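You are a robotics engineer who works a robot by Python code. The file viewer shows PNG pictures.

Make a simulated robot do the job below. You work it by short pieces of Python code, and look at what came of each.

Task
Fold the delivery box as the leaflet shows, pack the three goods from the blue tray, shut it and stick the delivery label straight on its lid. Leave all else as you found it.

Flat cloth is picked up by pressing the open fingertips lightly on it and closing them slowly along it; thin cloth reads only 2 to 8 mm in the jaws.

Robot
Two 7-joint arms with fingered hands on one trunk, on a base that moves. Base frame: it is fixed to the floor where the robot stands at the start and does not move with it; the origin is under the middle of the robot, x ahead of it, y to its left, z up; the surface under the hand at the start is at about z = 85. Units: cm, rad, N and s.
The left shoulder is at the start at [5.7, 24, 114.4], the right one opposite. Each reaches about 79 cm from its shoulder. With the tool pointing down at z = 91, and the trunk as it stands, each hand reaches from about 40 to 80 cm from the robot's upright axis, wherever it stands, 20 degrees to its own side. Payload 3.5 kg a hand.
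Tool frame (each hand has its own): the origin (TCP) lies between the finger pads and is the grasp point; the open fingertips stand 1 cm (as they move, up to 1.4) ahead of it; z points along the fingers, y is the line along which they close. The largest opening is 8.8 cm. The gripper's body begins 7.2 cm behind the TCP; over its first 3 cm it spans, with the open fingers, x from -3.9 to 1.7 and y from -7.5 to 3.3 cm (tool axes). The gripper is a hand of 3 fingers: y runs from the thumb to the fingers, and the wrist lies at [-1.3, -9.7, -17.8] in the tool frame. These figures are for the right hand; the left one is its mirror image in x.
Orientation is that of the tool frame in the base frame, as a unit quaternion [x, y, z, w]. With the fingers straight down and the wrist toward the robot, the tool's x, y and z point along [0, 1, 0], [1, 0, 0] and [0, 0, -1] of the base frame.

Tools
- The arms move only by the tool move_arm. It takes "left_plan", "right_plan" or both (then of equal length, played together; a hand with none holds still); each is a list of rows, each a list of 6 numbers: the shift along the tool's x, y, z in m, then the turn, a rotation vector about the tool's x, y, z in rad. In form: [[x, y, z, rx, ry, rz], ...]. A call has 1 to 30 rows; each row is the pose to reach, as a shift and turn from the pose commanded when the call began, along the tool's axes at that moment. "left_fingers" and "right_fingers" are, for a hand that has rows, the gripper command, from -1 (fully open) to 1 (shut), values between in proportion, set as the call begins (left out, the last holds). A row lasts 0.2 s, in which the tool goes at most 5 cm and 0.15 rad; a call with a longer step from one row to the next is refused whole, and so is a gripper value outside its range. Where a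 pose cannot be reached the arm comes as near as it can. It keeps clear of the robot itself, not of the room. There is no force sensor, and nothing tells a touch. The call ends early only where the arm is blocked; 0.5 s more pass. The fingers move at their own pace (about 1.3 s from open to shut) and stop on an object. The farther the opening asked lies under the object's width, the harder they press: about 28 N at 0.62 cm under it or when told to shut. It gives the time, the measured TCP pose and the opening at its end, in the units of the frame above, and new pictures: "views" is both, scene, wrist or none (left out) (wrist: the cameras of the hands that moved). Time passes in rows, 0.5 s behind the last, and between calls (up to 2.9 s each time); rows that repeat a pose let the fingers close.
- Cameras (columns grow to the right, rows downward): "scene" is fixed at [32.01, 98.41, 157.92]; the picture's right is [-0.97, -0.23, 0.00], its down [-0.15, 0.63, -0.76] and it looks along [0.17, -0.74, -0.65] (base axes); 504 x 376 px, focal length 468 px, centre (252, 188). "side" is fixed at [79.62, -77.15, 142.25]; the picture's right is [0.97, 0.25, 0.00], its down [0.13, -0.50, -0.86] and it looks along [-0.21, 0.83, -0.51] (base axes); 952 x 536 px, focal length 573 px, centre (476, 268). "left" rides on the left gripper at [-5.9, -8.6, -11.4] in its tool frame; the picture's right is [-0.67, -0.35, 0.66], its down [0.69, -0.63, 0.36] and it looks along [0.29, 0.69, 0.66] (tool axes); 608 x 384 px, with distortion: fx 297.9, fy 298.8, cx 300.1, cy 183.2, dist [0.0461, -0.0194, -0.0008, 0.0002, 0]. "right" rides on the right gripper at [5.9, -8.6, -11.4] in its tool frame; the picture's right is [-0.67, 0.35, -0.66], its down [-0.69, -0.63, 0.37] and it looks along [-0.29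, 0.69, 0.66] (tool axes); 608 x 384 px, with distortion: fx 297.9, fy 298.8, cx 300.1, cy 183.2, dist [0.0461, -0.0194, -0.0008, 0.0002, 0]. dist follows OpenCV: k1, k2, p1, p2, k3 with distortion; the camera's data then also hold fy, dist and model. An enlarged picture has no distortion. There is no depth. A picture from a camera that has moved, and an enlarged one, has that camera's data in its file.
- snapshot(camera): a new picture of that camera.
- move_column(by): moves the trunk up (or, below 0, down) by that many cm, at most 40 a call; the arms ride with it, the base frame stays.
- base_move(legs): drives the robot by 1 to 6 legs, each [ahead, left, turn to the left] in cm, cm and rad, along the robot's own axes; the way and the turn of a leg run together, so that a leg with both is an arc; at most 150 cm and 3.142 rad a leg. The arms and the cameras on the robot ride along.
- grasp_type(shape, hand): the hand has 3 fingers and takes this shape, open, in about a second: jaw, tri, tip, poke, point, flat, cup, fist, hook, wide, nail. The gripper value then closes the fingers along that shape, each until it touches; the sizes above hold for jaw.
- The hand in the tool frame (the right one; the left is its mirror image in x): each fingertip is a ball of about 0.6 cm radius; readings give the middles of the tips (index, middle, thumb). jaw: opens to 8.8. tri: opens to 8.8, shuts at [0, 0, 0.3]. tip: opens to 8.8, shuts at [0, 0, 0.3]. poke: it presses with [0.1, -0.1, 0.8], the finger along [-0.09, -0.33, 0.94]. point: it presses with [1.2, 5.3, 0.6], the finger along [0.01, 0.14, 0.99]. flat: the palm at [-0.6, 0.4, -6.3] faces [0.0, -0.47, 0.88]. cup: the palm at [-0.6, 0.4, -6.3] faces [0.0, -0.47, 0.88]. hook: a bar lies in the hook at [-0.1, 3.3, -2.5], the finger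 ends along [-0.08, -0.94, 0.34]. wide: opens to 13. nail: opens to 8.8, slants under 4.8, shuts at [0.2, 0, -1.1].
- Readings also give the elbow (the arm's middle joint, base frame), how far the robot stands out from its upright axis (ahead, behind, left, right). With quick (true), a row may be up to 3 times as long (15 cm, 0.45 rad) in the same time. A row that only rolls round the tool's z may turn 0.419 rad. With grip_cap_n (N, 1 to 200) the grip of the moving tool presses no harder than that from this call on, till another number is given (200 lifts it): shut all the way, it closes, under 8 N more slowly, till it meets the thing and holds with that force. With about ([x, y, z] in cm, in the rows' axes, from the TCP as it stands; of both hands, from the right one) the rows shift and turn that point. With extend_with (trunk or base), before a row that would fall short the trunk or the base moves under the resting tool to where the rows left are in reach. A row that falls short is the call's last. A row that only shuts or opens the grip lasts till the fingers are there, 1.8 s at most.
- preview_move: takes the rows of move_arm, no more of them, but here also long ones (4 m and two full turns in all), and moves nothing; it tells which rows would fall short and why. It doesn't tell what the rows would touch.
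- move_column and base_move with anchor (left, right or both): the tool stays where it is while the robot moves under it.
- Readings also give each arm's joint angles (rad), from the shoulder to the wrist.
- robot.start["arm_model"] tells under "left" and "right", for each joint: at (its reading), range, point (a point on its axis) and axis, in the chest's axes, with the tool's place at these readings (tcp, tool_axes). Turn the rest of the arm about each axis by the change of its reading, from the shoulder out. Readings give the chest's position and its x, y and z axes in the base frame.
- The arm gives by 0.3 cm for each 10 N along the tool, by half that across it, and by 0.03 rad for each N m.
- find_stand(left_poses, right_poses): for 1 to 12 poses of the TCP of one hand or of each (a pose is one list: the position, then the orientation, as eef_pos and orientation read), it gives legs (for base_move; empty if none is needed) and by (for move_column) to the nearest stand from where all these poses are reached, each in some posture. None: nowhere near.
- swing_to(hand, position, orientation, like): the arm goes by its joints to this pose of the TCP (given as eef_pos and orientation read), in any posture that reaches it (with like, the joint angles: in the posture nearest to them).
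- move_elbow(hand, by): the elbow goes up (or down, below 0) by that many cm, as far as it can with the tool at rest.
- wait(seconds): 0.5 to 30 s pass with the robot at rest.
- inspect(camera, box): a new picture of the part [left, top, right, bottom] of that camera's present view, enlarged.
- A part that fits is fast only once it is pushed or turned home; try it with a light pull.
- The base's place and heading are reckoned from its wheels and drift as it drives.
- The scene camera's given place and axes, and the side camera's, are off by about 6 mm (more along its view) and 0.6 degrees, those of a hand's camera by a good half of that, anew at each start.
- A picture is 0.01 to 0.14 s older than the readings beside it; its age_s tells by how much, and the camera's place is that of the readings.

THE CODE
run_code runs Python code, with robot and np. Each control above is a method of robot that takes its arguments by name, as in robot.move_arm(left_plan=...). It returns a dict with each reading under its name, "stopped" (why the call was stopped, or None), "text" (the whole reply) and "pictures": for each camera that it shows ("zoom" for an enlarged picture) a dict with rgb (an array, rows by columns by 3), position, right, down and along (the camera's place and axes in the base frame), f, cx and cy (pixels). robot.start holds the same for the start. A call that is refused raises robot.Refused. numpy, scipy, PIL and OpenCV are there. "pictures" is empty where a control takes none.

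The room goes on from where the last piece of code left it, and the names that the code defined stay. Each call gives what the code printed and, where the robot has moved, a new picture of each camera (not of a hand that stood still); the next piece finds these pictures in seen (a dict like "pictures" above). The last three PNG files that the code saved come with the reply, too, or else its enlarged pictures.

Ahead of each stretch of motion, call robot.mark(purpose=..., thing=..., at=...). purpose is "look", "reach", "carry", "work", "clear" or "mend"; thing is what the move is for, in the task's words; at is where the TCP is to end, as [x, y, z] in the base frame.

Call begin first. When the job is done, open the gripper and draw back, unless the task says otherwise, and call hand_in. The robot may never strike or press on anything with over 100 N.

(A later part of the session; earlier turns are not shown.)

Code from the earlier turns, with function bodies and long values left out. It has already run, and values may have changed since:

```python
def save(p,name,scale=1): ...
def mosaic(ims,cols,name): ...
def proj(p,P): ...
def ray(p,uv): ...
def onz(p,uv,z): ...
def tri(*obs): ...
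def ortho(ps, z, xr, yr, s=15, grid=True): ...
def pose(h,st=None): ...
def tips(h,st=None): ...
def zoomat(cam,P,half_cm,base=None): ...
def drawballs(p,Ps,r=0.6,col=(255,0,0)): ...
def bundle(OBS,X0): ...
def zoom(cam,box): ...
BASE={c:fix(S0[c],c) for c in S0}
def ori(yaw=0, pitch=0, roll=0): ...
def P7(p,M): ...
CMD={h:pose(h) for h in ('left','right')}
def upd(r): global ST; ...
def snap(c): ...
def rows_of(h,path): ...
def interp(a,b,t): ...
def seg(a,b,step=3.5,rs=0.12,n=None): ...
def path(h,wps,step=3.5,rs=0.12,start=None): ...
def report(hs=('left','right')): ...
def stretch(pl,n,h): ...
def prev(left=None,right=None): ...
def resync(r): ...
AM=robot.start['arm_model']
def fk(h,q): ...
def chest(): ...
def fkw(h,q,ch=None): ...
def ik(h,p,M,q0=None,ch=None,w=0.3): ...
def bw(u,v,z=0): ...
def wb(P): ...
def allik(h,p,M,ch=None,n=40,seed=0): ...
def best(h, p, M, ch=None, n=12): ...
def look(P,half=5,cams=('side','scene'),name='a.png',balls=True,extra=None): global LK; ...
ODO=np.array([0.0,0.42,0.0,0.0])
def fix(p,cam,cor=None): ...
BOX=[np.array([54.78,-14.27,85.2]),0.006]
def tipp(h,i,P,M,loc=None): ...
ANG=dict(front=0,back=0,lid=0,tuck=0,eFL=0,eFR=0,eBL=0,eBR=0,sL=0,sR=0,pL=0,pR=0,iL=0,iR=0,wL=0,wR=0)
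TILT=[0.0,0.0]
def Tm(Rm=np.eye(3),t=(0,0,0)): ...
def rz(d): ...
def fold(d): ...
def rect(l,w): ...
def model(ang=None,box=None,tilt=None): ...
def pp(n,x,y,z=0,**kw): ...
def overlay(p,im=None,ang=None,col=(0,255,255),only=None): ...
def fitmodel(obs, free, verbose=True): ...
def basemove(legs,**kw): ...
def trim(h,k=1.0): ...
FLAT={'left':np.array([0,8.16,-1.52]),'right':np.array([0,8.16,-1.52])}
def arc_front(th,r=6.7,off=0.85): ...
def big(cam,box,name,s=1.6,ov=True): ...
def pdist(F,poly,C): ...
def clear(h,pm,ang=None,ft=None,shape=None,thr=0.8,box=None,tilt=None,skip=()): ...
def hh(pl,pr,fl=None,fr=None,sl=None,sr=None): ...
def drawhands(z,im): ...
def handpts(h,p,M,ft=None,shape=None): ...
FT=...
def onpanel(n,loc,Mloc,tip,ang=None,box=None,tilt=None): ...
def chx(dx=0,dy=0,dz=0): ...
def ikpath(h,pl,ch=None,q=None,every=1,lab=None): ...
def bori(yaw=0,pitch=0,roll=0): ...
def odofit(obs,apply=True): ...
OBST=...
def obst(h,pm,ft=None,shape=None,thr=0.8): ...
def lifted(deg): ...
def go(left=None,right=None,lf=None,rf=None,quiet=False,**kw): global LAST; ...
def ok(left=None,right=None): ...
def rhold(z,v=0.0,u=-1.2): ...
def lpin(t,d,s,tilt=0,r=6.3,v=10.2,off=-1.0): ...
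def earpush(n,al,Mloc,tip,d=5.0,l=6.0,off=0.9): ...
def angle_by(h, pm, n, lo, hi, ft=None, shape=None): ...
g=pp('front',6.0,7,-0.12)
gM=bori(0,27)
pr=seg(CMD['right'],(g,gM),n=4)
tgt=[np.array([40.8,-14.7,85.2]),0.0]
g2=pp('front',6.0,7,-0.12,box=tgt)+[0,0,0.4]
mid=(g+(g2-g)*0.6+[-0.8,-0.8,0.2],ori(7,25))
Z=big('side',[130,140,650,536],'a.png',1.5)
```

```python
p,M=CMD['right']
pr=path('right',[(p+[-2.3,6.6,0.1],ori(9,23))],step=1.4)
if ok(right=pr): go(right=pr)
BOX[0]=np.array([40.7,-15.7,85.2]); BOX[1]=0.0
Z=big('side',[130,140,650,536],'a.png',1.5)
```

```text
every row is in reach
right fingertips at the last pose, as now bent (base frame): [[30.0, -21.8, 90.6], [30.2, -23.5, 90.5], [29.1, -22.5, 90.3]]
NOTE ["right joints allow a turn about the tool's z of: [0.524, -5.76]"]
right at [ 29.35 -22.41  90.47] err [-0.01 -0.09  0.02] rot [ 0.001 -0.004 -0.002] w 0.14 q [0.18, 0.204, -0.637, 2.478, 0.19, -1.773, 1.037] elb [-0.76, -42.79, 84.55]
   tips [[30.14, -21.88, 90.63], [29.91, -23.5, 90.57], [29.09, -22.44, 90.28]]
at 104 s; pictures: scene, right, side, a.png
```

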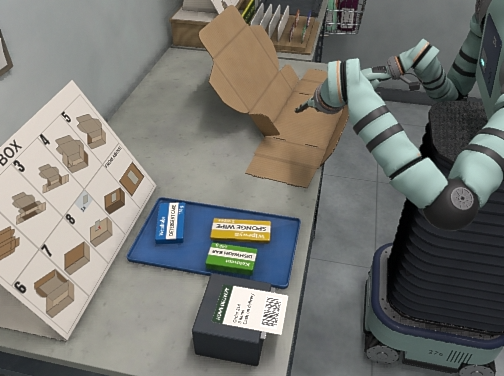

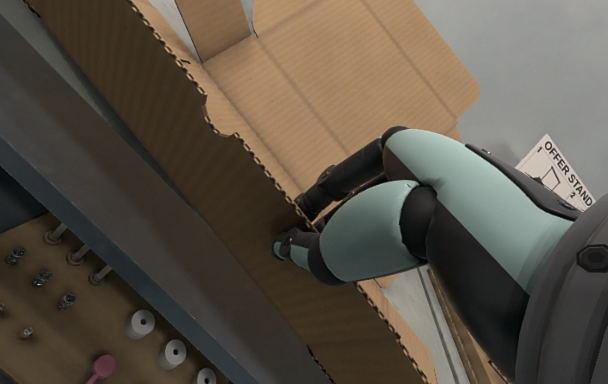

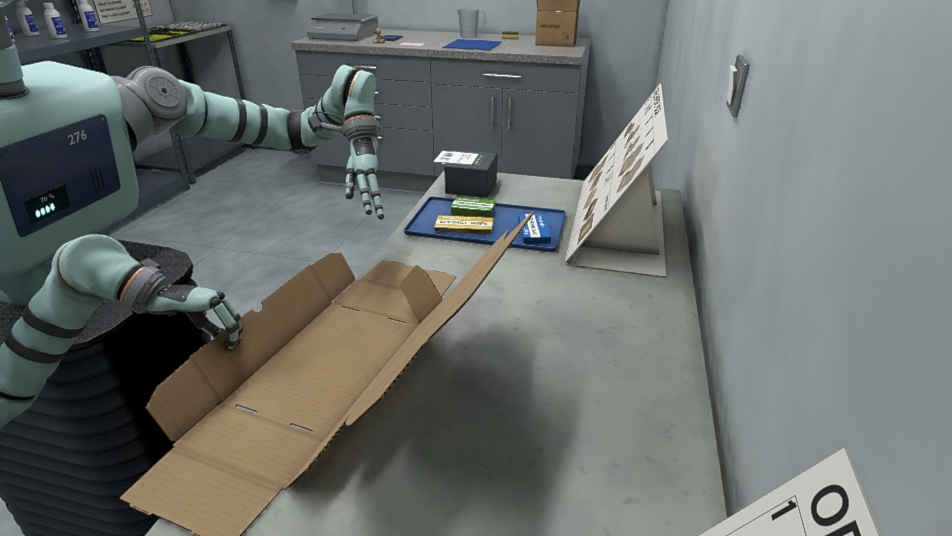

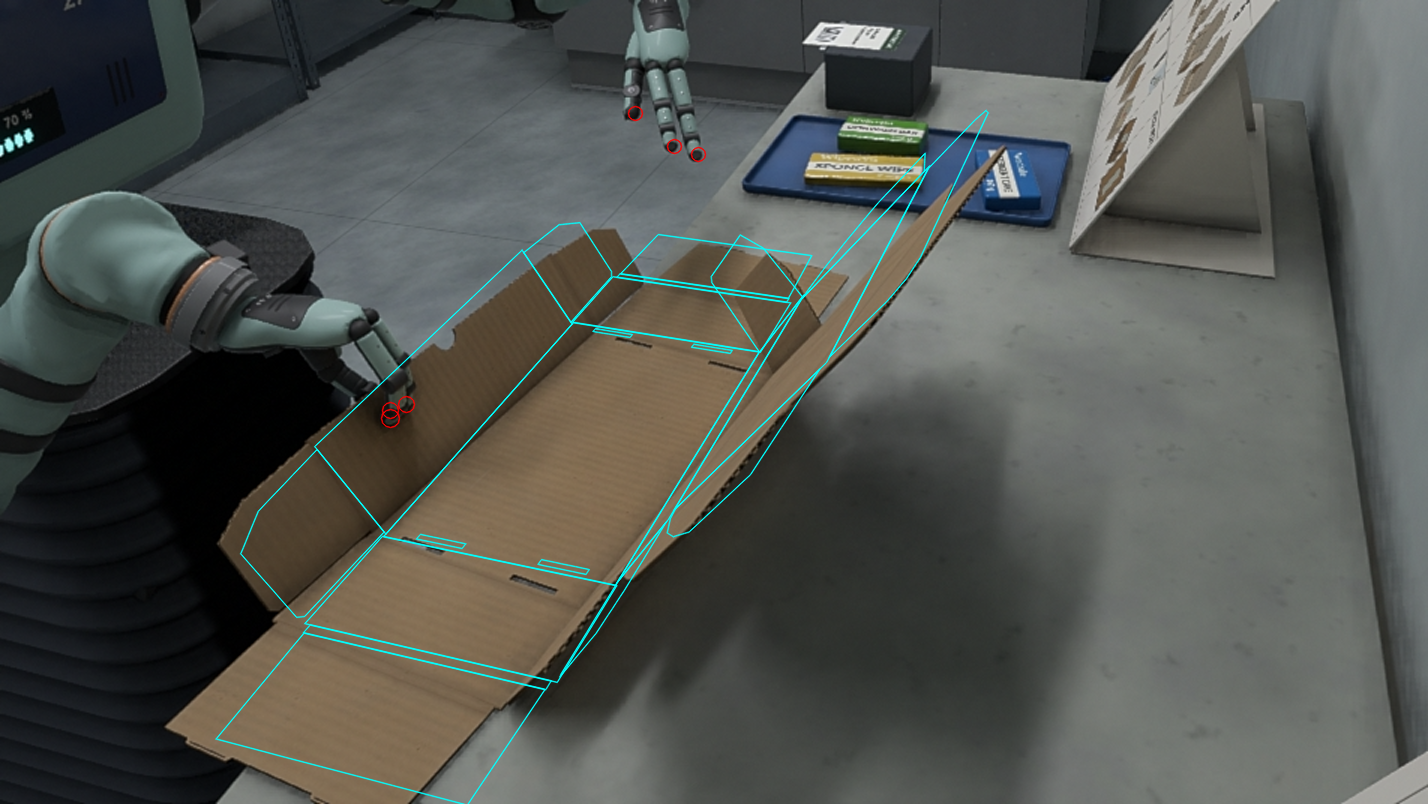

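```python
BOX[1]=-0.12
fitmodel([(Z,np.array(uv),n,c) for uv,n,c in [((634,342),'base',(-4.6,12.95)),((727,366),'base',(4.6,12.95)),((422,545),'base',(-4.6,-12.95)),((533,584),'base',(4.6,-12.95)),((166,725),'iR',(7.8,-8)),((850,276),'iL',(7.8,-8)),((614,230),'eFL',(8.1,6.05)),((218,543),'eFR',(8.1,-6.05))]],['xy','yaw','front'])
Zc=big('scene',[150,0,420,200],'c.png',2.2)
z=zoom('scene',[240,30,360,120]); 
print([onz(BASE['scene'],uv,85) for uv in [(338,66),(300,62),(180,48)]])
```

```text
BOX [array([ 41.3  , -17.029,  85.2  ]), np.float64(-0.1345820245641274)] tilt [0 0] {'front': 60.9} res [-0.02  0.04  0.11  0.07 -0.02 -0.02  0.04 -0.02  0.07  0.06 -0.07  0.01  0.04 -0.18 -0.17 -0.03]
[array([ 36.028, -52.679,  85.   ]), array([ 49.189, -52.64 ,  85.   ]), array([ 93.621, -53.607,  85.   ])]
at 104 s; pictures: c.png
```

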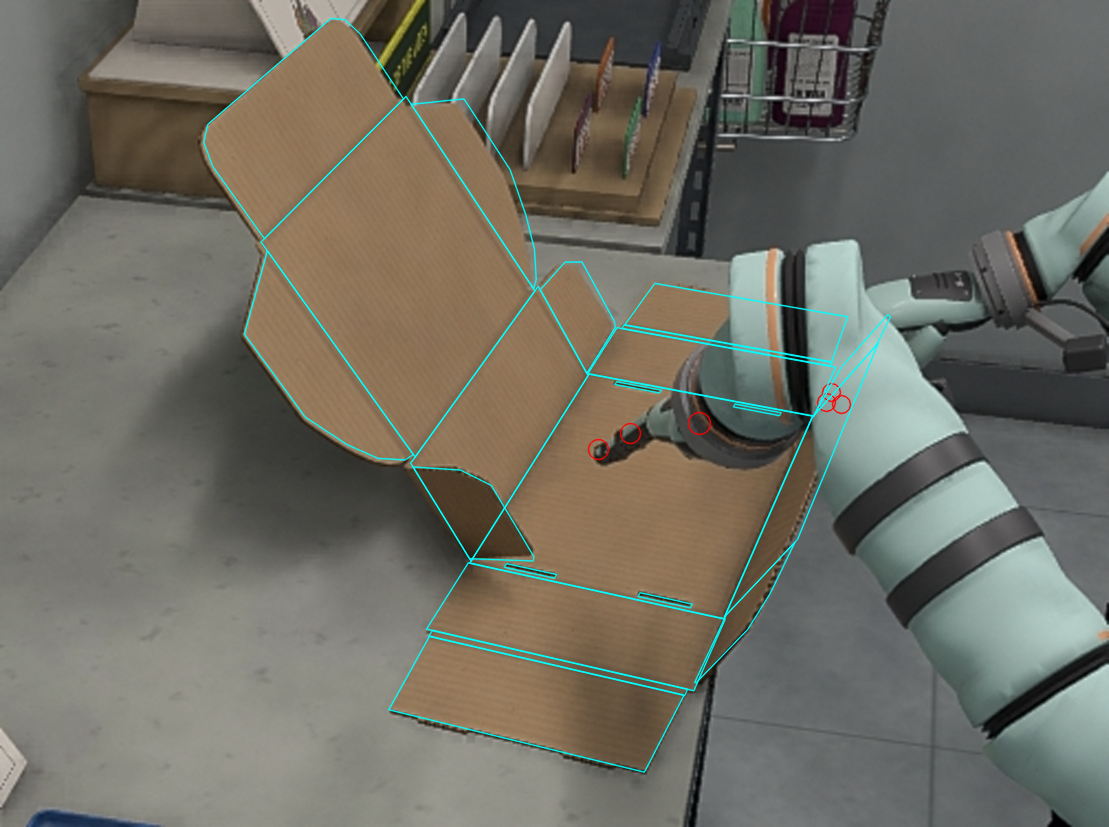

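```python
import inspect as _I, types, time
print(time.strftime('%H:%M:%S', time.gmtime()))
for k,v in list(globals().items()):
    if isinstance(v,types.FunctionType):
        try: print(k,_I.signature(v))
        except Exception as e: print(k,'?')
print(BOX,ANG,TILT,ODO)
report()
a=big('side',[130,140,650,536],'a',2)
b=big('scene',[150,0,420,200],'b',4)
```

```text
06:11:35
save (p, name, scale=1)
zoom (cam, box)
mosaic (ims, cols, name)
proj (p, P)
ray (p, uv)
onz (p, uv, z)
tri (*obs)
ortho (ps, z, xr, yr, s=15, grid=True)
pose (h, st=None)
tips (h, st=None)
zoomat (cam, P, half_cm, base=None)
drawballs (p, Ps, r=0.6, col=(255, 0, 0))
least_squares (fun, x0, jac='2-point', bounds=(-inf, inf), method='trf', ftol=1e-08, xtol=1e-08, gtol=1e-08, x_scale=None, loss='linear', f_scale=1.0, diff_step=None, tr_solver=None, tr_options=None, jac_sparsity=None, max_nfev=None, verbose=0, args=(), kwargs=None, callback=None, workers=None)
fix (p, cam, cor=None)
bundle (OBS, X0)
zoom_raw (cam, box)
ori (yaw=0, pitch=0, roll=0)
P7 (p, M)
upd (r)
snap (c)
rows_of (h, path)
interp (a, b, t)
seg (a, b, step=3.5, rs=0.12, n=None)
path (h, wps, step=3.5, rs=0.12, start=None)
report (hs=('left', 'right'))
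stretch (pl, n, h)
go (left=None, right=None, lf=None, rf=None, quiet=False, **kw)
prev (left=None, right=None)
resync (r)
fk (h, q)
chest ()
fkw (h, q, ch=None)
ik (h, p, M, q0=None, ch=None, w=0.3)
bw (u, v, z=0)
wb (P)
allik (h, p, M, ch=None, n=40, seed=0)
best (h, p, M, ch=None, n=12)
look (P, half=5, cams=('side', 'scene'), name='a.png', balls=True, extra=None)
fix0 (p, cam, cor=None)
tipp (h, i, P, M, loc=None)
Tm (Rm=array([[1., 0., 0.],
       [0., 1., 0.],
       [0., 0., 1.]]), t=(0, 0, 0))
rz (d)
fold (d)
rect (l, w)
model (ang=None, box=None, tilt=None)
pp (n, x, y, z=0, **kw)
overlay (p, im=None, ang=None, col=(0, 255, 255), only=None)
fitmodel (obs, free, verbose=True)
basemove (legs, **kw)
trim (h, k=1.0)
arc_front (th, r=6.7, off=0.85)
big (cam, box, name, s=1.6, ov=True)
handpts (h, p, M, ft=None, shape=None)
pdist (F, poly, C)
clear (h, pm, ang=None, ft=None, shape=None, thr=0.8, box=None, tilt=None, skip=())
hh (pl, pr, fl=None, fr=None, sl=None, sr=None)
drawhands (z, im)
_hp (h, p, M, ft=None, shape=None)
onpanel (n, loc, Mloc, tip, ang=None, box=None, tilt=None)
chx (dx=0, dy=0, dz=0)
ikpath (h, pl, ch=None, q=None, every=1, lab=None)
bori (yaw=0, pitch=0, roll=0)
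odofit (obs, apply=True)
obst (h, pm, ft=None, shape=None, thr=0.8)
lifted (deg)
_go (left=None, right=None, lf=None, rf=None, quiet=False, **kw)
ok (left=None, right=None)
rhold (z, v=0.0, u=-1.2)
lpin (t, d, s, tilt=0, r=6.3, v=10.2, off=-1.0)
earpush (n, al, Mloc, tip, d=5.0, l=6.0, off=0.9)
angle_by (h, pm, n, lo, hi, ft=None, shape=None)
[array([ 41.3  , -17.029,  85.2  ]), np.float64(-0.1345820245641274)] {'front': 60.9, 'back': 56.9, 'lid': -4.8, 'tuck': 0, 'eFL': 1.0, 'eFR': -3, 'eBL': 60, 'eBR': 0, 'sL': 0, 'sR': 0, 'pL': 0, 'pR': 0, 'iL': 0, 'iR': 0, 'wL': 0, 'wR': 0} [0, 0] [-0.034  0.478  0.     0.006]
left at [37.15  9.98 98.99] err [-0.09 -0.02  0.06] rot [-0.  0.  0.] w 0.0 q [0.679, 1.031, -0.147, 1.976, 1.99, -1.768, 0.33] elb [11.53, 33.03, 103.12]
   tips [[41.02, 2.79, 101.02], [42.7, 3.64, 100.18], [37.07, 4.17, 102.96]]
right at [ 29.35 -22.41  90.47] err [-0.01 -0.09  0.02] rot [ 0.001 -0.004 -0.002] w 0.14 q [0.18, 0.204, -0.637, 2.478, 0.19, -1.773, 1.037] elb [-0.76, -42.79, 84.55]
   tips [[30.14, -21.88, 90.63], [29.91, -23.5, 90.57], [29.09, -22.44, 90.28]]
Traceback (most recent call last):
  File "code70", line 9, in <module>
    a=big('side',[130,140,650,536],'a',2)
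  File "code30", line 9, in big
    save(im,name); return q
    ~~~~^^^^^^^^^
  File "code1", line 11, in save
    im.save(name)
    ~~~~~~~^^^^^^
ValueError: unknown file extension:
at 104 s; pictures: 368_zoom.png
```

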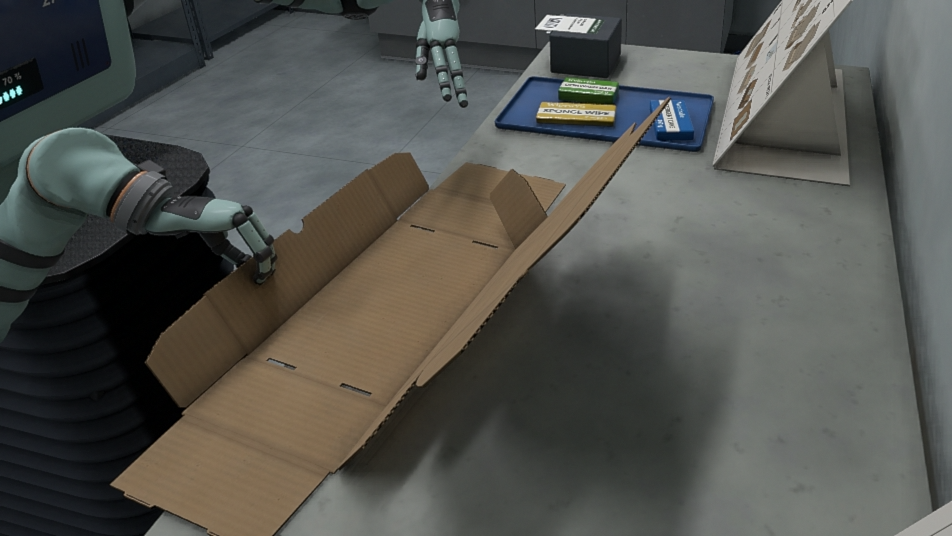

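```python
a=big('side',[130,140,650,536],'a.png',1.6)
b=big('scene',[100,0,460,270],'b.png',2)
c=snap('left'); save(c,'c.png',1.5)
```

```text
at 104 s; pictures: a.png, b.png, c.png
```

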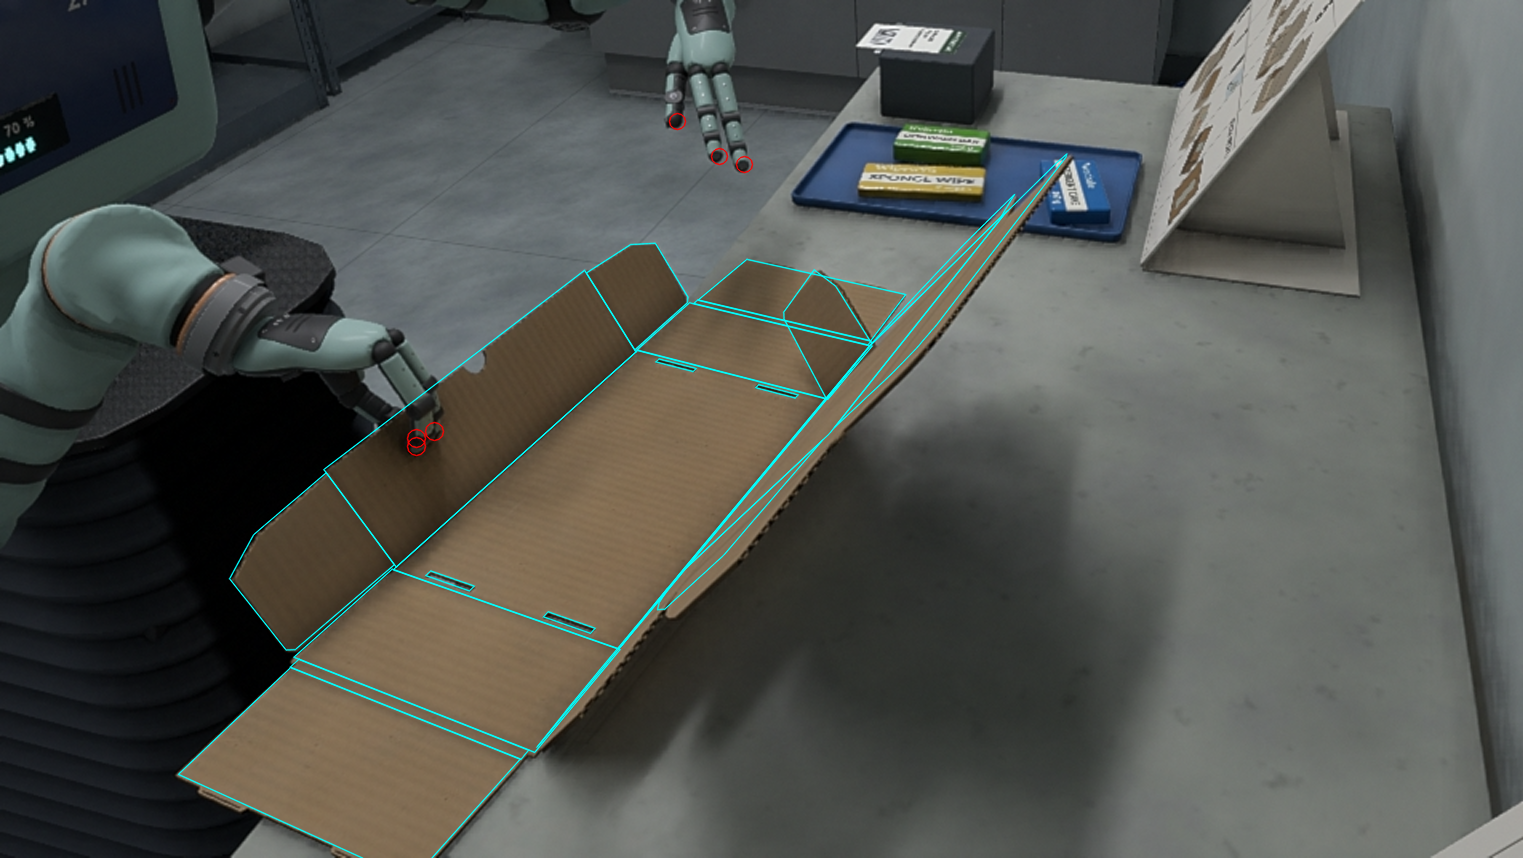

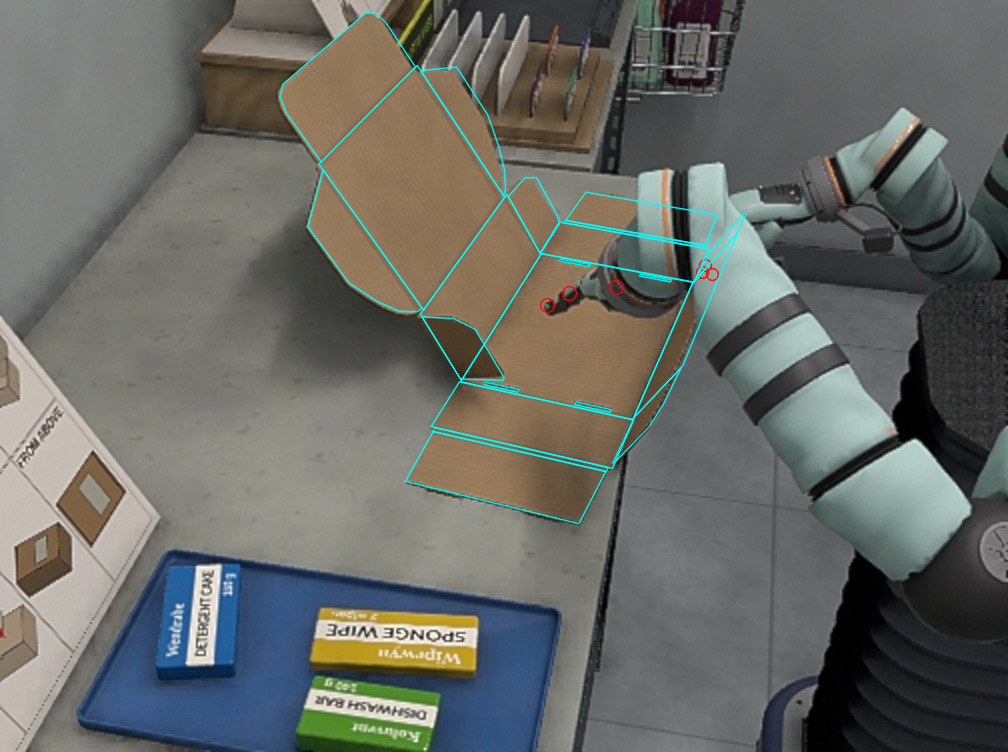

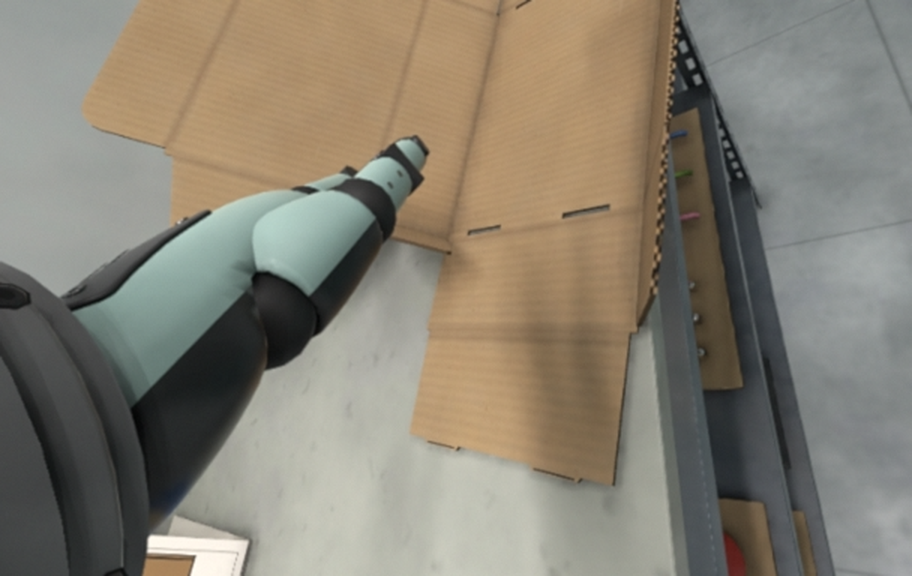

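```python
print(FLAT,FT,OBST)
print({h:AM[h]['range'] for h in AM})
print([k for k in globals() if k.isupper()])
print(LAST['text'])
snap('scene'); z=zoom('scene',[0,110,190,376]); save(z,'a.png',1.5)
snap('side'); z=zoom('side',[500,90,640,250]); save(z,'b.png',1.5)
```

```text
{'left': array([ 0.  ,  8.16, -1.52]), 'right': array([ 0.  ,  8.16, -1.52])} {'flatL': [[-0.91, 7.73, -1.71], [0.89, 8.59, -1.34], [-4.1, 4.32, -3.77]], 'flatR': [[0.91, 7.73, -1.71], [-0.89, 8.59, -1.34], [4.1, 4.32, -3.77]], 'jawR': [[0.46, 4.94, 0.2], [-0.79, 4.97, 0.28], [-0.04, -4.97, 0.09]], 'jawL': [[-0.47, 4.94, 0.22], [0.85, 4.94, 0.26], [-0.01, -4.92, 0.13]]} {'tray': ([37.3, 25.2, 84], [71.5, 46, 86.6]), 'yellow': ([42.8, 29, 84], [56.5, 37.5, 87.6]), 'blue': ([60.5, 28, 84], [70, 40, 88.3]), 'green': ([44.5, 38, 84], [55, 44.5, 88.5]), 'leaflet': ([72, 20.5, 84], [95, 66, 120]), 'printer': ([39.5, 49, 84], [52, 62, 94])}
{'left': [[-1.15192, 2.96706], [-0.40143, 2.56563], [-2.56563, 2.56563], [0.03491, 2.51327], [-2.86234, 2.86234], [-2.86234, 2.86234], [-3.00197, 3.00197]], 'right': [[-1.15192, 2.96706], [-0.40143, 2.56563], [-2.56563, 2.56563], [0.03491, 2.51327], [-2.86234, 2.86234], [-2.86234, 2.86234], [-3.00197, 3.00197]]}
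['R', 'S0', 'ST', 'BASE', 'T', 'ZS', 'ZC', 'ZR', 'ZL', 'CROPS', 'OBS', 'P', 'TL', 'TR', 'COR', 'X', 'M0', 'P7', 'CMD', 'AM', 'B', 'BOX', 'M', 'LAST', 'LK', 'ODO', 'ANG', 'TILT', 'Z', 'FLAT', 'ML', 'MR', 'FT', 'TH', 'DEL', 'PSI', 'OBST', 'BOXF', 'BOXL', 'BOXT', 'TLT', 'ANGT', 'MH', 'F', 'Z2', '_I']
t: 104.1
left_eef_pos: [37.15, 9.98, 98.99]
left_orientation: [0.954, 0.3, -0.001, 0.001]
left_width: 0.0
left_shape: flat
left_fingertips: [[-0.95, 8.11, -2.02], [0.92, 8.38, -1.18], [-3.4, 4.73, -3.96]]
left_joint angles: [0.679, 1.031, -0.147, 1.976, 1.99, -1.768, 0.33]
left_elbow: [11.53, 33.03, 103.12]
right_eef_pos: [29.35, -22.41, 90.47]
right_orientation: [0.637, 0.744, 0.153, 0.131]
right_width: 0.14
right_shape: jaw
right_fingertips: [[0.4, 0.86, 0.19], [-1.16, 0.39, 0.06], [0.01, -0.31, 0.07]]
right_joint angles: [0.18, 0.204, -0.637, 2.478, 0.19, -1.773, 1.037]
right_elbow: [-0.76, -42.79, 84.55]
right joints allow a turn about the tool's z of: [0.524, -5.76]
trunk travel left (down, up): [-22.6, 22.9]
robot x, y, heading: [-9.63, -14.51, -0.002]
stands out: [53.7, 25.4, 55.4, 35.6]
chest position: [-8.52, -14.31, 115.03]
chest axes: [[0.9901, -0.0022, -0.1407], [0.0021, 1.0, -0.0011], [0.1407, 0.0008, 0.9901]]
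at 104 s; pictures: a.png, b.png
```

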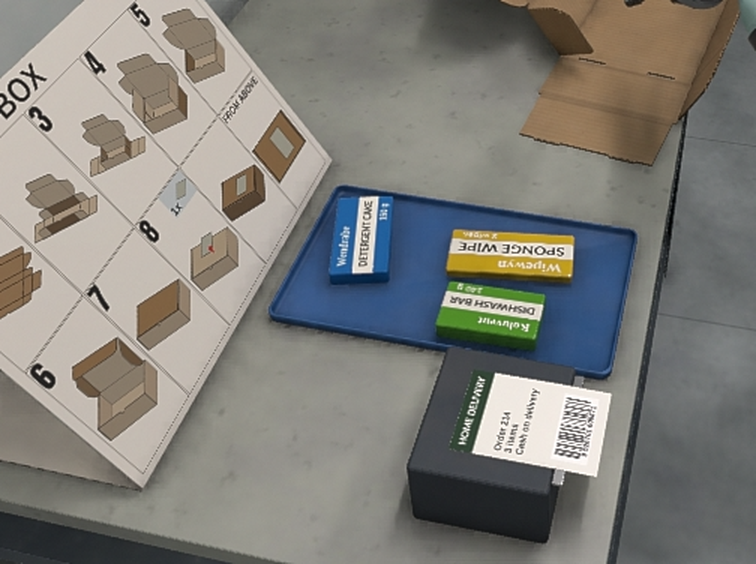

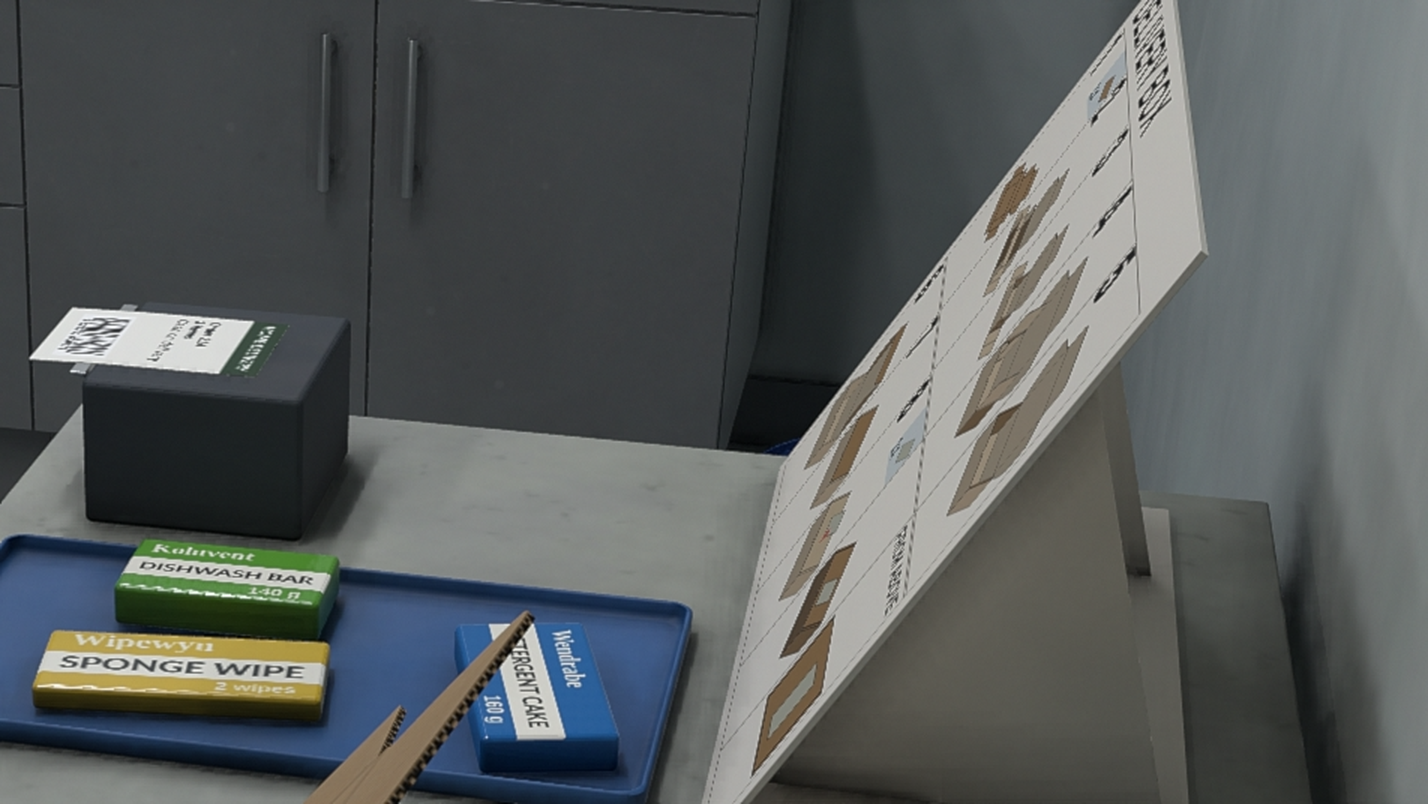

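```python
JR=np.array(FT['jawR']); JF=(JR[0]+JR[1])/2
MLH=bori(-50,-18,12)
def lhold(z,u=1.5,v=4.0): return tipp('left',0,bw(u,v,z),MLH,FLAT['left'])
pl1=path('left',[lhold(6,1.5,6),(*lhold(1.2),2.5),(*lhold(-1.0),0.8)])
for pm in pl1: print(np.round(pm[0],1),clear('left',pm,thr=1.5),'|',hh(pm,CMD['right']))
print('upright',clear('left',pl1[-1],ang=dict(front=92,back=92,eBL=60),thr=2.5))
print([np.round(wb(pl1[-1][0]+MLH@np.array(t)),2) for t in FT['flatL']])
ikpath('left',pl1,every=3); print(ok(left=pl1))
def earpt(n,al,d=5,l=6,off=0.9): 
    return earpush(n,al,np.eye(3),np.zeros(3),d,l,off)[0]
prs=[]
for al,yw,pt,d in [(-22,28,12,5.2),(0,28,12,5.2),(25,28,10,5),(50,28,8,4.8),(75,28,5,4.6),(100,28,2,4.5),(128,28,0,4.5)]:
    pm=tipp('right',2,earpt('eFR',al,d,5.8),bori(yw,pt),JR[2]); prs.append(pm)
    print(al,np.round(pm[0],1),angle_by('right',pm,'eFR',-12,170,JR),clear('right',pm,ft=JR,skip=('eFR',),thr=1.5),hh(pl1[-1],pm,None,JR))
ikpath('right',prs)
```

```text
[37.6  7.1 97.6]  | tip0/f0 22.6
[37.9  4.2 96.3]  | tip2/f0 19.6
[38.3  1.3 94.9]  | tip2/f0 16.5
[38.7 -1.6 93.6]  | tip2/f0 13.6
[39.  -4.4 92.3]  | tip2/f0 11.3
[38.9 -5.1 90.7]  | tip2/f0 10.9
[38.8 -5.8 89.1]  | tip2/f0 10.7
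[38.7 -6.4 87.5] tip0-base 0.9, f1-base 1.2, tip1-base 0.4, f1-table 1.5 | tip2/f0 10.7
[38.7 -6.4 86.7] f0-base 1.0, tip0-base 0.1, f1-base 0.5, tip1-base -0.3, f0-table 1.3, f1-table 0.7 | tip2/f0 10.9
[38.7 -6.4 86. ] f0-base 0.3, tip0-base -0.6, f1-base -0.2, tip1-base -0.4, f0-table 0.5, f1-table 0.0 | th/f0 11.1
[38.7 -6.4 85.3] f0-base -0.5, tip0-base -0.1, f1-base -0.7, tip1-base 0.3, tip2-base 1.0, f0-table -0.2, f1-table -0.7 | th/f0 11.3
upright f0-base -0.5, tip0-base -0.1, f1-base -0.7, tip1-base 0.3, th-base 1.6, tip2-base 1.0, palm-front 2.0, th-front 1.0, f0-table -0.2, f1-table -0.7, th-table 1.9
[array([ 0.54,  3.65, -0.88]), array([ 2.44,  4.33, -1.11]), array([-4.  ,  3.24,  1.4 ])]
0 [ 0.76  0.97 -0.27  1.99  1.88 -1.8   0.42] e0.00 [[14.0, 31.0, 103.0], [33.0, 14.0, 116.0]]
3 [ 0.99  0.74 -0.62  1.93  1.65 -1.97  0.68] e0.00 [[20.0, 24.0, 102.0], [34.0, 2.0, 113.0]]
6 [ 1.    0.59 -0.75  1.83  1.48 -1.97  0.71] e0.00 [[21.0, 20.0, 100.0], [34.0, -4.0, 109.0]]
9 [ 0.95  0.55 -0.78  1.8   1.38 -1.9   0.66] e0.00 [[20.0, 19.0, 99.0], [34.0, -5.0, 106.0]]
every row is in reach
left fingertips at the last pose, as now bent (base frame): [[42.4, -14.0, 84.5], [44.2, -13.0, 84.0], [38.5, -13.3, 86.8]]
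True
-22 [ 29.7 -31.6  89.4] (np.float64(98.0), 'f0')  tip2/tip0 16.0
0 [ 31.4 -32.6  90.4] (np.float64(90.0), 'f0')  f0/tip0 16.7
25 [ 33.8 -32.8  91.3] (np.float64(36.0), 'th')  f0/tip0 16.4
50 [ 36.  -31.8  92.1] (np.float64(58.0), 'th')  f0/tip0 15.3
75 [ 37.7 -30.   92.4] (np.float64(80.0), 'th')  f0/tip0 13.5
100 [ 38.5 -27.6  92.2] (np.float64(102.0), 'th')  f0/tip0 11.2
128 [ 38.2 -24.8  91.7] (np.float64(126.0), 'tip2')  f0/tip0 8.3
0 [ 0.13  0.08 -0.04  2.47  0.9  -1.96  0.53] e0.23 [[-2.0, -41.0, 85.0], [18.0, -37.0, 105.0]]
1 [ 0.2   0.1   0.01  2.44  0.97 -2.01  0.56] e0.00 [[0.0, -41.0, 85.0], [19.0, -38.0, 106.0]]
2 [ 0.31  0.11  0.04  2.36  1.03 -2.11  0.62] e0.00 [[4.0, -41.0, 86.0], [22.0, -38.0, 107.0]]
3 [ 0.42  0.1   0.03  2.28  1.04 -2.19  0.68] e0.00 [[7.0, -40.0, 86.0], [25.0, -37.0, 108.0]]
4 [ 0.51  0.06  0.    2.18  1.03 -2.26  0.74] e0.00 [[9.0, -39.0, 87.0], [28.0, -35.0, 109.0]]
5 [ 0.57  0.02 -0.04  2.11  1.   -2.32  0.8 ] e0.00 [[11.0, -37.0, 88.0], [29.0, -32.0, 110.0]]
6 [ 0.59 -0.03 -0.1   2.07  0.95 -2.34  0.85] e0.00 [[11.0, -35.0, 88.0], [30.0, -29.0, 110.0]]
at 104 s; pictures: scene, side
```

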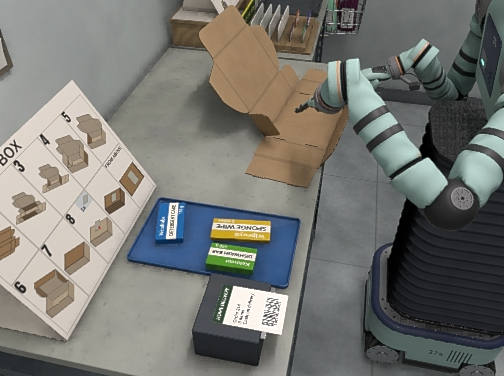

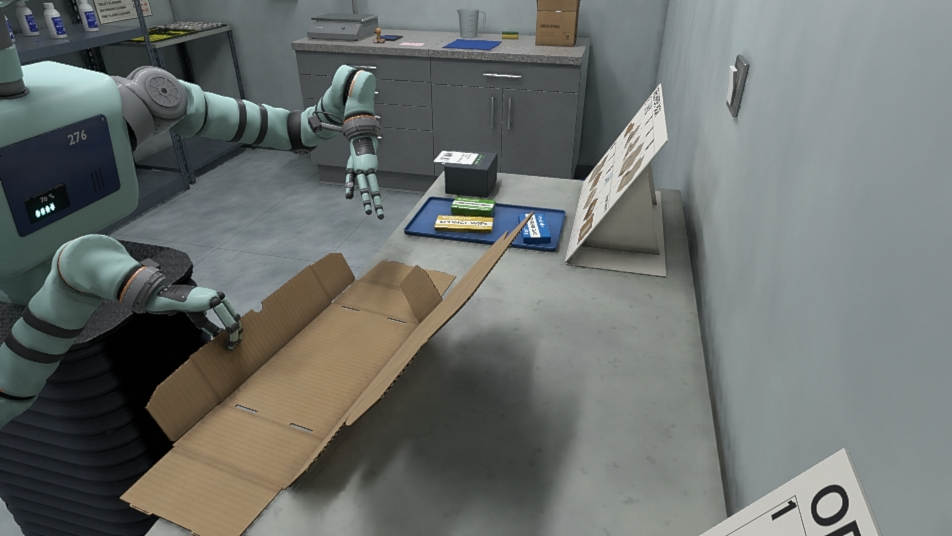

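```python
def jawft(f,h='right'):
    t=(f+1)/2; s=1 if h=='right' else -1
    o=np.array([[0.46*s,4.94,0.2],[-0.82*s,4.97,0.28],[0,-4.95,0.1]]); c=np.array([[0.5*s,0.6,0.3],[-0.9*s,0.6,0.3],[0,-0.7,0.3]])
    return o+(c-o)*t
def fm(ft): return (ft[0]+ft[1])/2
pbr=[]
J0=jawft(-1)
for al,yw,pt,d in [(-25,-10,-8,5.2),(0,-10,-8,5.2),(25,-10,-8,5),(50,-12,-6,4.8),(75,-15,-4,4.6),(100,-18,-2,4.5),(125,-20,0,4.5)]:
    pm=tipp('right',0,earpt('eBR',al,d,5.8,1.2),bori(yw,pt),fm(J0)); pbr.append(pm)
    print(al,np.round(pm[0],1),angle_by('right',pm,'eBR',-12,al+45,J0),clear('right',pm,ang=dict(eFR=60),ft=J0,skip=('eBR',),thr=1.5),hh(pl1[-1],pm,None,J0))
def flapt(ph,be,rho,u,off=-0.85,k='R'):
    return pp('i'+k,rho,u if k=='R' else -u,off,ang={'s'+k:ph,'p'+k:be/2,'i'+k:be/2})
pfl=[]
for ph,be,rho,u,yw,pt in [(-8,0,6,-5.5,62,60),(15,3,6,-5.5,66,60),(35,5,6,-5.5,72,60),(55,8,6,-4.5,80,60),(75,10,6,-2.5,88,58),(92,15,6,-1,90,55),(95,50,6,-1,90,45)]:
    pm=tipp('right',0,flapt(ph,be,rho,u),bori(yw,pt),fm(J0)); pfl.append(pm)
    print(ph,be,np.round(pm[0],1),clear('right',pm,ang=dict(eFR=80,eBR=80,sR=ph,pR=be/2,iR=be/2),ft=J0,thr=1.0),obst('right',pm,J0))
pfl.append((bw(-1,-13.2,4),bori(90,0)))
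for dx,dy,dz in [(0,0,0),(-5,0,0),(0,0,8),(-3,-8,0)]:
    print(dx,dy,dz); ikpath('right',prs[::3]+pbr[::3]+pfl,ch=chx(dx,dy,dz))
```

```text
-25 [ 48.6 -35.2  88.6] None f0-wR 0.3 f0/cam 16.3
0 [ 46.5 -36.   89.8] (np.float64(5.0), 'f1')  cuff/cam 17.2
25 [ 44.3 -35.6  91.1] (np.float64(32.0), 'f0')  wrist/cam 16.5
50 [ 42.5 -34.1  92. ] (np.float64(57.0), 'f0')  wrist/cam 14.4
75 [ 41.4 -31.7  92.5] (np.float64(80.0), 'f0')  wrist/cam 11.5
100 [ 41.2 -28.9  92.6] (np.float64(101.0), 'f0')  wrist/cam 8.2
125 [ 42.  -26.3  92.2] (np.float64(126.0), 'tip0')  wrist/cam 5.3
-8 0 [ 30.4 -46.   78.2] f0-iR -0.7, tip0-iR 0.0, f1-iR -0.7, tip1-iR -0.0 
15 3 [ 30.6 -46.   84.3] f0-iR -0.7, tip0-iR -0.1, f1-iR -0.4, tip1-iR 0.1 
35 5 [ 31.1 -44.1  89.2] f0-iR -0.1, tip0-iR -0.1, f1-iR 0.1, tip1-iR 0.1 
55 8 [ 32.9 -40.6  93. ] f0-iR 0.3, tip0-iR -0.1, f1-iR 0.5, tip1-iR 0.1 
75 10 [ 35.9 -36.4  95.3] f0-iR 0.7, tip0-iR 0.0, f1-iR 0.7, tip1-iR -0.0 
92 15 [ 38.1 -32.   95.8] f0-iR 0.9, tip0-iR 0.0, f1-iR 0.8, tip1-iR -0.0 
95 50 [ 38.5 -28.5  94.4] tip2-eFR 0.8, f0-iR 0.9, tip0-iR 0.0, f1-iR 0.8, tip1-iR -0.0 
0 0 0
0 [ 0.13  0.08 -0.04  2.47  0.9  -1.96  0.53] e0.23 [[-2.0, -41.0, 85.0], [18.0, -37.0, 105.0]]
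1 [ 0.42  0.09  0.04  2.28  1.04 -2.19  0.67] e0.00 [[7.0, -40.0, 86.0], [25.0, -37.0, 108.0]]
2 [ 0.59 -0.05 -0.09  2.07  0.93 -2.34  0.82] e0.00 [[11.0, -35.0, 88.0], [30.0, -29.0, 110.0]]
3 [ 0.81  0.11  0.06  1.57  0.66 -2.18  1.16] e0.00 [[17.0, -38.0, 93.0], [41.0, -34.0, 108.0]]
4 [ 0.73 -0.09  0.13  1.9   0.62 -2.48  1.22] e0.00 [[14.0, -33.0, 91.0], [35.0, -33.0, 111.0]]
5 [ 0.71 -0.18 -0.12  1.85  0.36 -2.42  1.47] e0.00 [[13.0, -30.0, 91.0], [33.0, -23.0, 110.0]]
6 [ 0.04  0.91 -0.38  1.32 -0.49  1.3   0.49] e0.01 [[-4.0, -62.0, 95.0], [20.0, -63.0, 79.0]]
7 [ 0.01  1.05 -0.33  1.5  -0.44  1.24  0.62] e0.00 [[-4.0, -64.0, 99.0], [21.0, -64.0, 85.0]]
8 [ 0.05  1.14 -0.32  1.61 -0.42  1.21  0.73] e0.00 [[-3.0, -65.0, 101.0], [23.0, -63.0, 90.0]]
9 [ 0.23  1.17 -0.4   1.63 -0.47  1.22  0.86] e0.00 [[1.0, -65.0, 102.0], [28.0, -60.0, 94.0]]
10 [ 0.48  1.12 -0.52  1.57 -0.58  1.26  0.99] e0.00 [[7.0, -64.0, 102.0], [34.0, -57.0, 97.0]]
11 [ 0.63  1.06 -0.61  1.56 -0.64  1.16  1.11] e0.00 [[10.0, -62.0, 102.0], [37.0, -52.0, 98.0]]
12 [ 0.75  1.07 -0.74  1.64 -0.74  0.98  1.32] e0.00 [[12.0, -62.0, 104.0], [37.0, -48.0, 100.0]]
13 [ 1.18  1.11 -1.14  1.74 -1.59  1.07  2.12] e0.00 [[18.0, -60.0, 111.0], [38.0, -40.0, 107.0]]
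-5 0 0
0 [ 0.31  0.52 -0.23  2.32  0.94 -1.71  0.83] e0.00 [[-1.0, -52.0, 89.0], [18.0, -37.0, 105.0]]
1 [ 0.56  0.52 -0.21  2.09  1.1  -1.82  0.86] e0.00 [[6.0, -51.0, 92.0], [25.0, -37.0, 108.0]]
2 [ 0.77  0.37 -0.34  1.87  1.11 -2.01  1.02] e0.00 [[12.0, -45.0, 94.0], [30.0, -29.0, 110.0]]
3 [ 0.98  0.39 -0.27  1.29  0.91 -1.94  1.31] e0.00 [[16.0, -45.0, 98.0], [41.0, -34.0, 108.0]]
4 [ 0.84  0.3  -0.16  1.67  0.98 -2.36  1.54] e0.00 [[13.0, -43.0, 95.0], [35.0, -33.0, 111.0]]
5 [ 0.88  0.12 -0.3   1.64  0.76 -2.43  1.8 ] e0.00 [[14.0, -37.0, 94.0], [33.0, -23.0, 110.0]]
6 [ 0.25  0.93 -0.56  1.16 -0.37  1.32  0.45] e0.01 [[-4.0, -61.0, 96.0], [20.0, -63.0, 79.0]]
7 [ 0.24  1.07 -0.53  1.34 -0.33  1.26  0.58] e0.00 [[-4.0, -64.0, 99.0], [21.0, -64.0, 85.0]]
8 [ 0.3   1.16 -0.54  1.45 -0.33  1.24  0.69] e0.00 [[-3.0, -65.0, 102.0], [23.0, -63.0, 90.0]]
9 [ 0.47  1.16 -0.61  1.45 -0.4   1.28  0.81] e0.00 [[1.0, -64.0, 103.0], [28.0, -60.0, 94.0]]
10 [ 0.71  1.08 -0.72  1.34 -0.52  1.34  0.92] e0.00 [[6.0, -62.0, 103.0], [34.0, -57.0, 97.0]]
11 [ 0.83  1.01 -0.79  1.31 -0.58  1.26  1.02] e0.00 [[10.0, -60.0, 104.0], [37.0, -52.0, 98.0]]
12 [ 0.93  1.01 -0.89  1.39 -0.67  1.08  1.2 ] e0.00 [[11.0, -59.0, 105.0], [37.0, -48.0, 100.0]]
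13 [ 1.36  1.03 -1.34  1.49 -1.36  1.03  1.93] e0.00 [[16.0, -57.0, 114.0], [38.0, -40.0, 107.0]]
0 0 8
0 [ 0.07  0.63 -0.4   2.32  0.61 -1.32  0.79] e0.00 [[-3.0, -55.0, 97.0], [18.0, -37.0, 105.0]]
1 [ 0.33  0.63 -0.37  2.17  0.86 -1.5   0.84] e0.00 [[4.0, -55.0, 99.0], [25.0, -37.0, 108.0]]
2 [ 0.56  0.43 -0.49  1.98  0.91 -1.78  0.99] e0.00 [[11.0, -48.0, 98.0], [30.0, -29.0, 110.0]]
3 [ 0.74  0.39 -0.33  1.46  0.79 -1.83  1.33] e0.00 [[16.0, -46.0, 101.0], [41.0, -34.0, 108.0]]
4 [ 0.6   0.31 -0.26  1.81  0.83 -2.17  1.51] e0.00 [[12.0, -45.0, 98.0], [35.0, -33.0, 111.0]]
5 [ 0.64  0.12 -0.41  1.77  0.57 -2.26  1.76] e0.00 [[13.0, -39.0, 97.0], [33.0, -23.0, 110.0]]
6 [ 0.25  0.79 -0.66  0.86 -0.47  1.59  0.2 ] e0.02 [[1.0, -58.0, 100.0], [20.0, -63.0, 79.0]]
7 [ 0.18  0.96 -0.62  1.17 -0.4   1.44  0.34] e0.00 [[-0.0, -62.0, 104.0], [21.0, -64.0, 85.0]]
8 [ 0.21  1.07 -0.62  1.34 -0.38  1.37  0.46] e0.00 [[0.0, -64.0, 107.0], [23.0, -63.0, 90.0]]
9 [ 0.34  1.09 -0.67  1.4  -0.43  1.36  0.58] e0.00 [[3.0, -64.0, 108.0], [28.0, -60.0, 94.0]]
10 [ 0.54  1.05 -0.76  1.36 -0.53  1.37  0.72] e0.00 [[8.0, -62.0, 108.0], [34.0, -57.0, 97.0]]
11 [ 0.66  0.98 -0.81  1.36 -0.56  1.26  0.83] e0.00 [[11.0, -60.0, 108.0], [37.0, -52.0, 98.0]]
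12 [ 0.75  0.99 -0.91  1.46 -0.63  1.02  1.03] e0.00 [[13.0, -60.0, 110.0], [37.0, -48.0, 100.0]]
13 [ 1.16  1.03 -1.33  1.62 -1.49  0.85  2.04] e0.01 [[19.0, -58.0, 117.0], [38.0, -40.0, 107.0]]
-3 -8 0
0 [ 0.34  0.25 -0.4   2.34  0.73 -1.9   0.91] e0.00 [[2.0, -52.0, 86.0], [18.0, -37.0, 105.0]]
1 [ 0.58  0.22 -0.28  2.12  0.91 -2.03  0.93] e0.00 [[8.0, -50.0, 89.0], [25.0, -37.0, 108.0]]
2 [ 0.77  0.05 -0.35  1.84  0.89 -2.14  1.04] e0.00 [[13.0, -44.0, 92.0], [30.0, -29.0, 110.0]]
3 [ 0.97  0.14 -0.18  1.33  0.71 -2.08  1.38] e0.00 [[17.0, -45.0, 96.0], [41.0, -34.0, 108.0]]
4 [ 0.84 -0.05 -0.09  1.68  0.67 -2.43  1.48] e0.00 [[14.0, -41.0, 93.0], [35.0, -33.0, 111.0]]
5 [ 0.89 -0.17 -0.26  1.56  0.45 -2.4   1.73] e0.00 [[13.0, -37.0, 94.0], [33.0, -23.0, 110.0]]
6 [ 0.12  0.83 -0.48  1.43 -0.41  1.03  0.54] e0.01 [[-5.0, -68.0, 93.0], [20.0, -63.0, 79.0]]
7 [ 0.13  0.97 -0.45  1.61 -0.37  0.96  0.68] e0.00 [[-4.0, -70.0, 96.0], [21.0, -64.0, 85.0]]
8 [ 0.21  1.06 -0.47  1.71 -0.37  0.93  0.81] e0.00 [[-2.0, -72.0, 99.0], [23.0, -63.0, 90.0]]
9 [ 0.41  1.07 -0.57  1.69 -0.42  0.96  0.94] e0.00 [[2.0, -71.0, 100.0], [28.0, -60.0, 94.0]]
10 [ 0.67  1.01 -0.7   1.58 -0.51  1.03  1.06] e0.00 [[8.0, -69.0, 101.0], [34.0, -57.0, 97.0]]
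11 [ 0.82  0.93 -0.8   1.52 -0.57  0.96  1.16] e0.00 [[12.0, -66.0, 102.0], [37.0, -52.0, 98.0]]
12 [ 0.97  0.93 -0.95  1.55 -0.66  0.79  1.37] e0.00 [[15.0, -65.0, 104.0], [37.0, -48.0, 100.0]]
13 [ 1.51  0.91 -1.51  1.57 -1.36  0.84  2.22] e0.00 [[21.0, -61.0, 115.0], [38.0, -40.0, 107.0]]
at 104 s; pictures: none, as the robot has not moved
```

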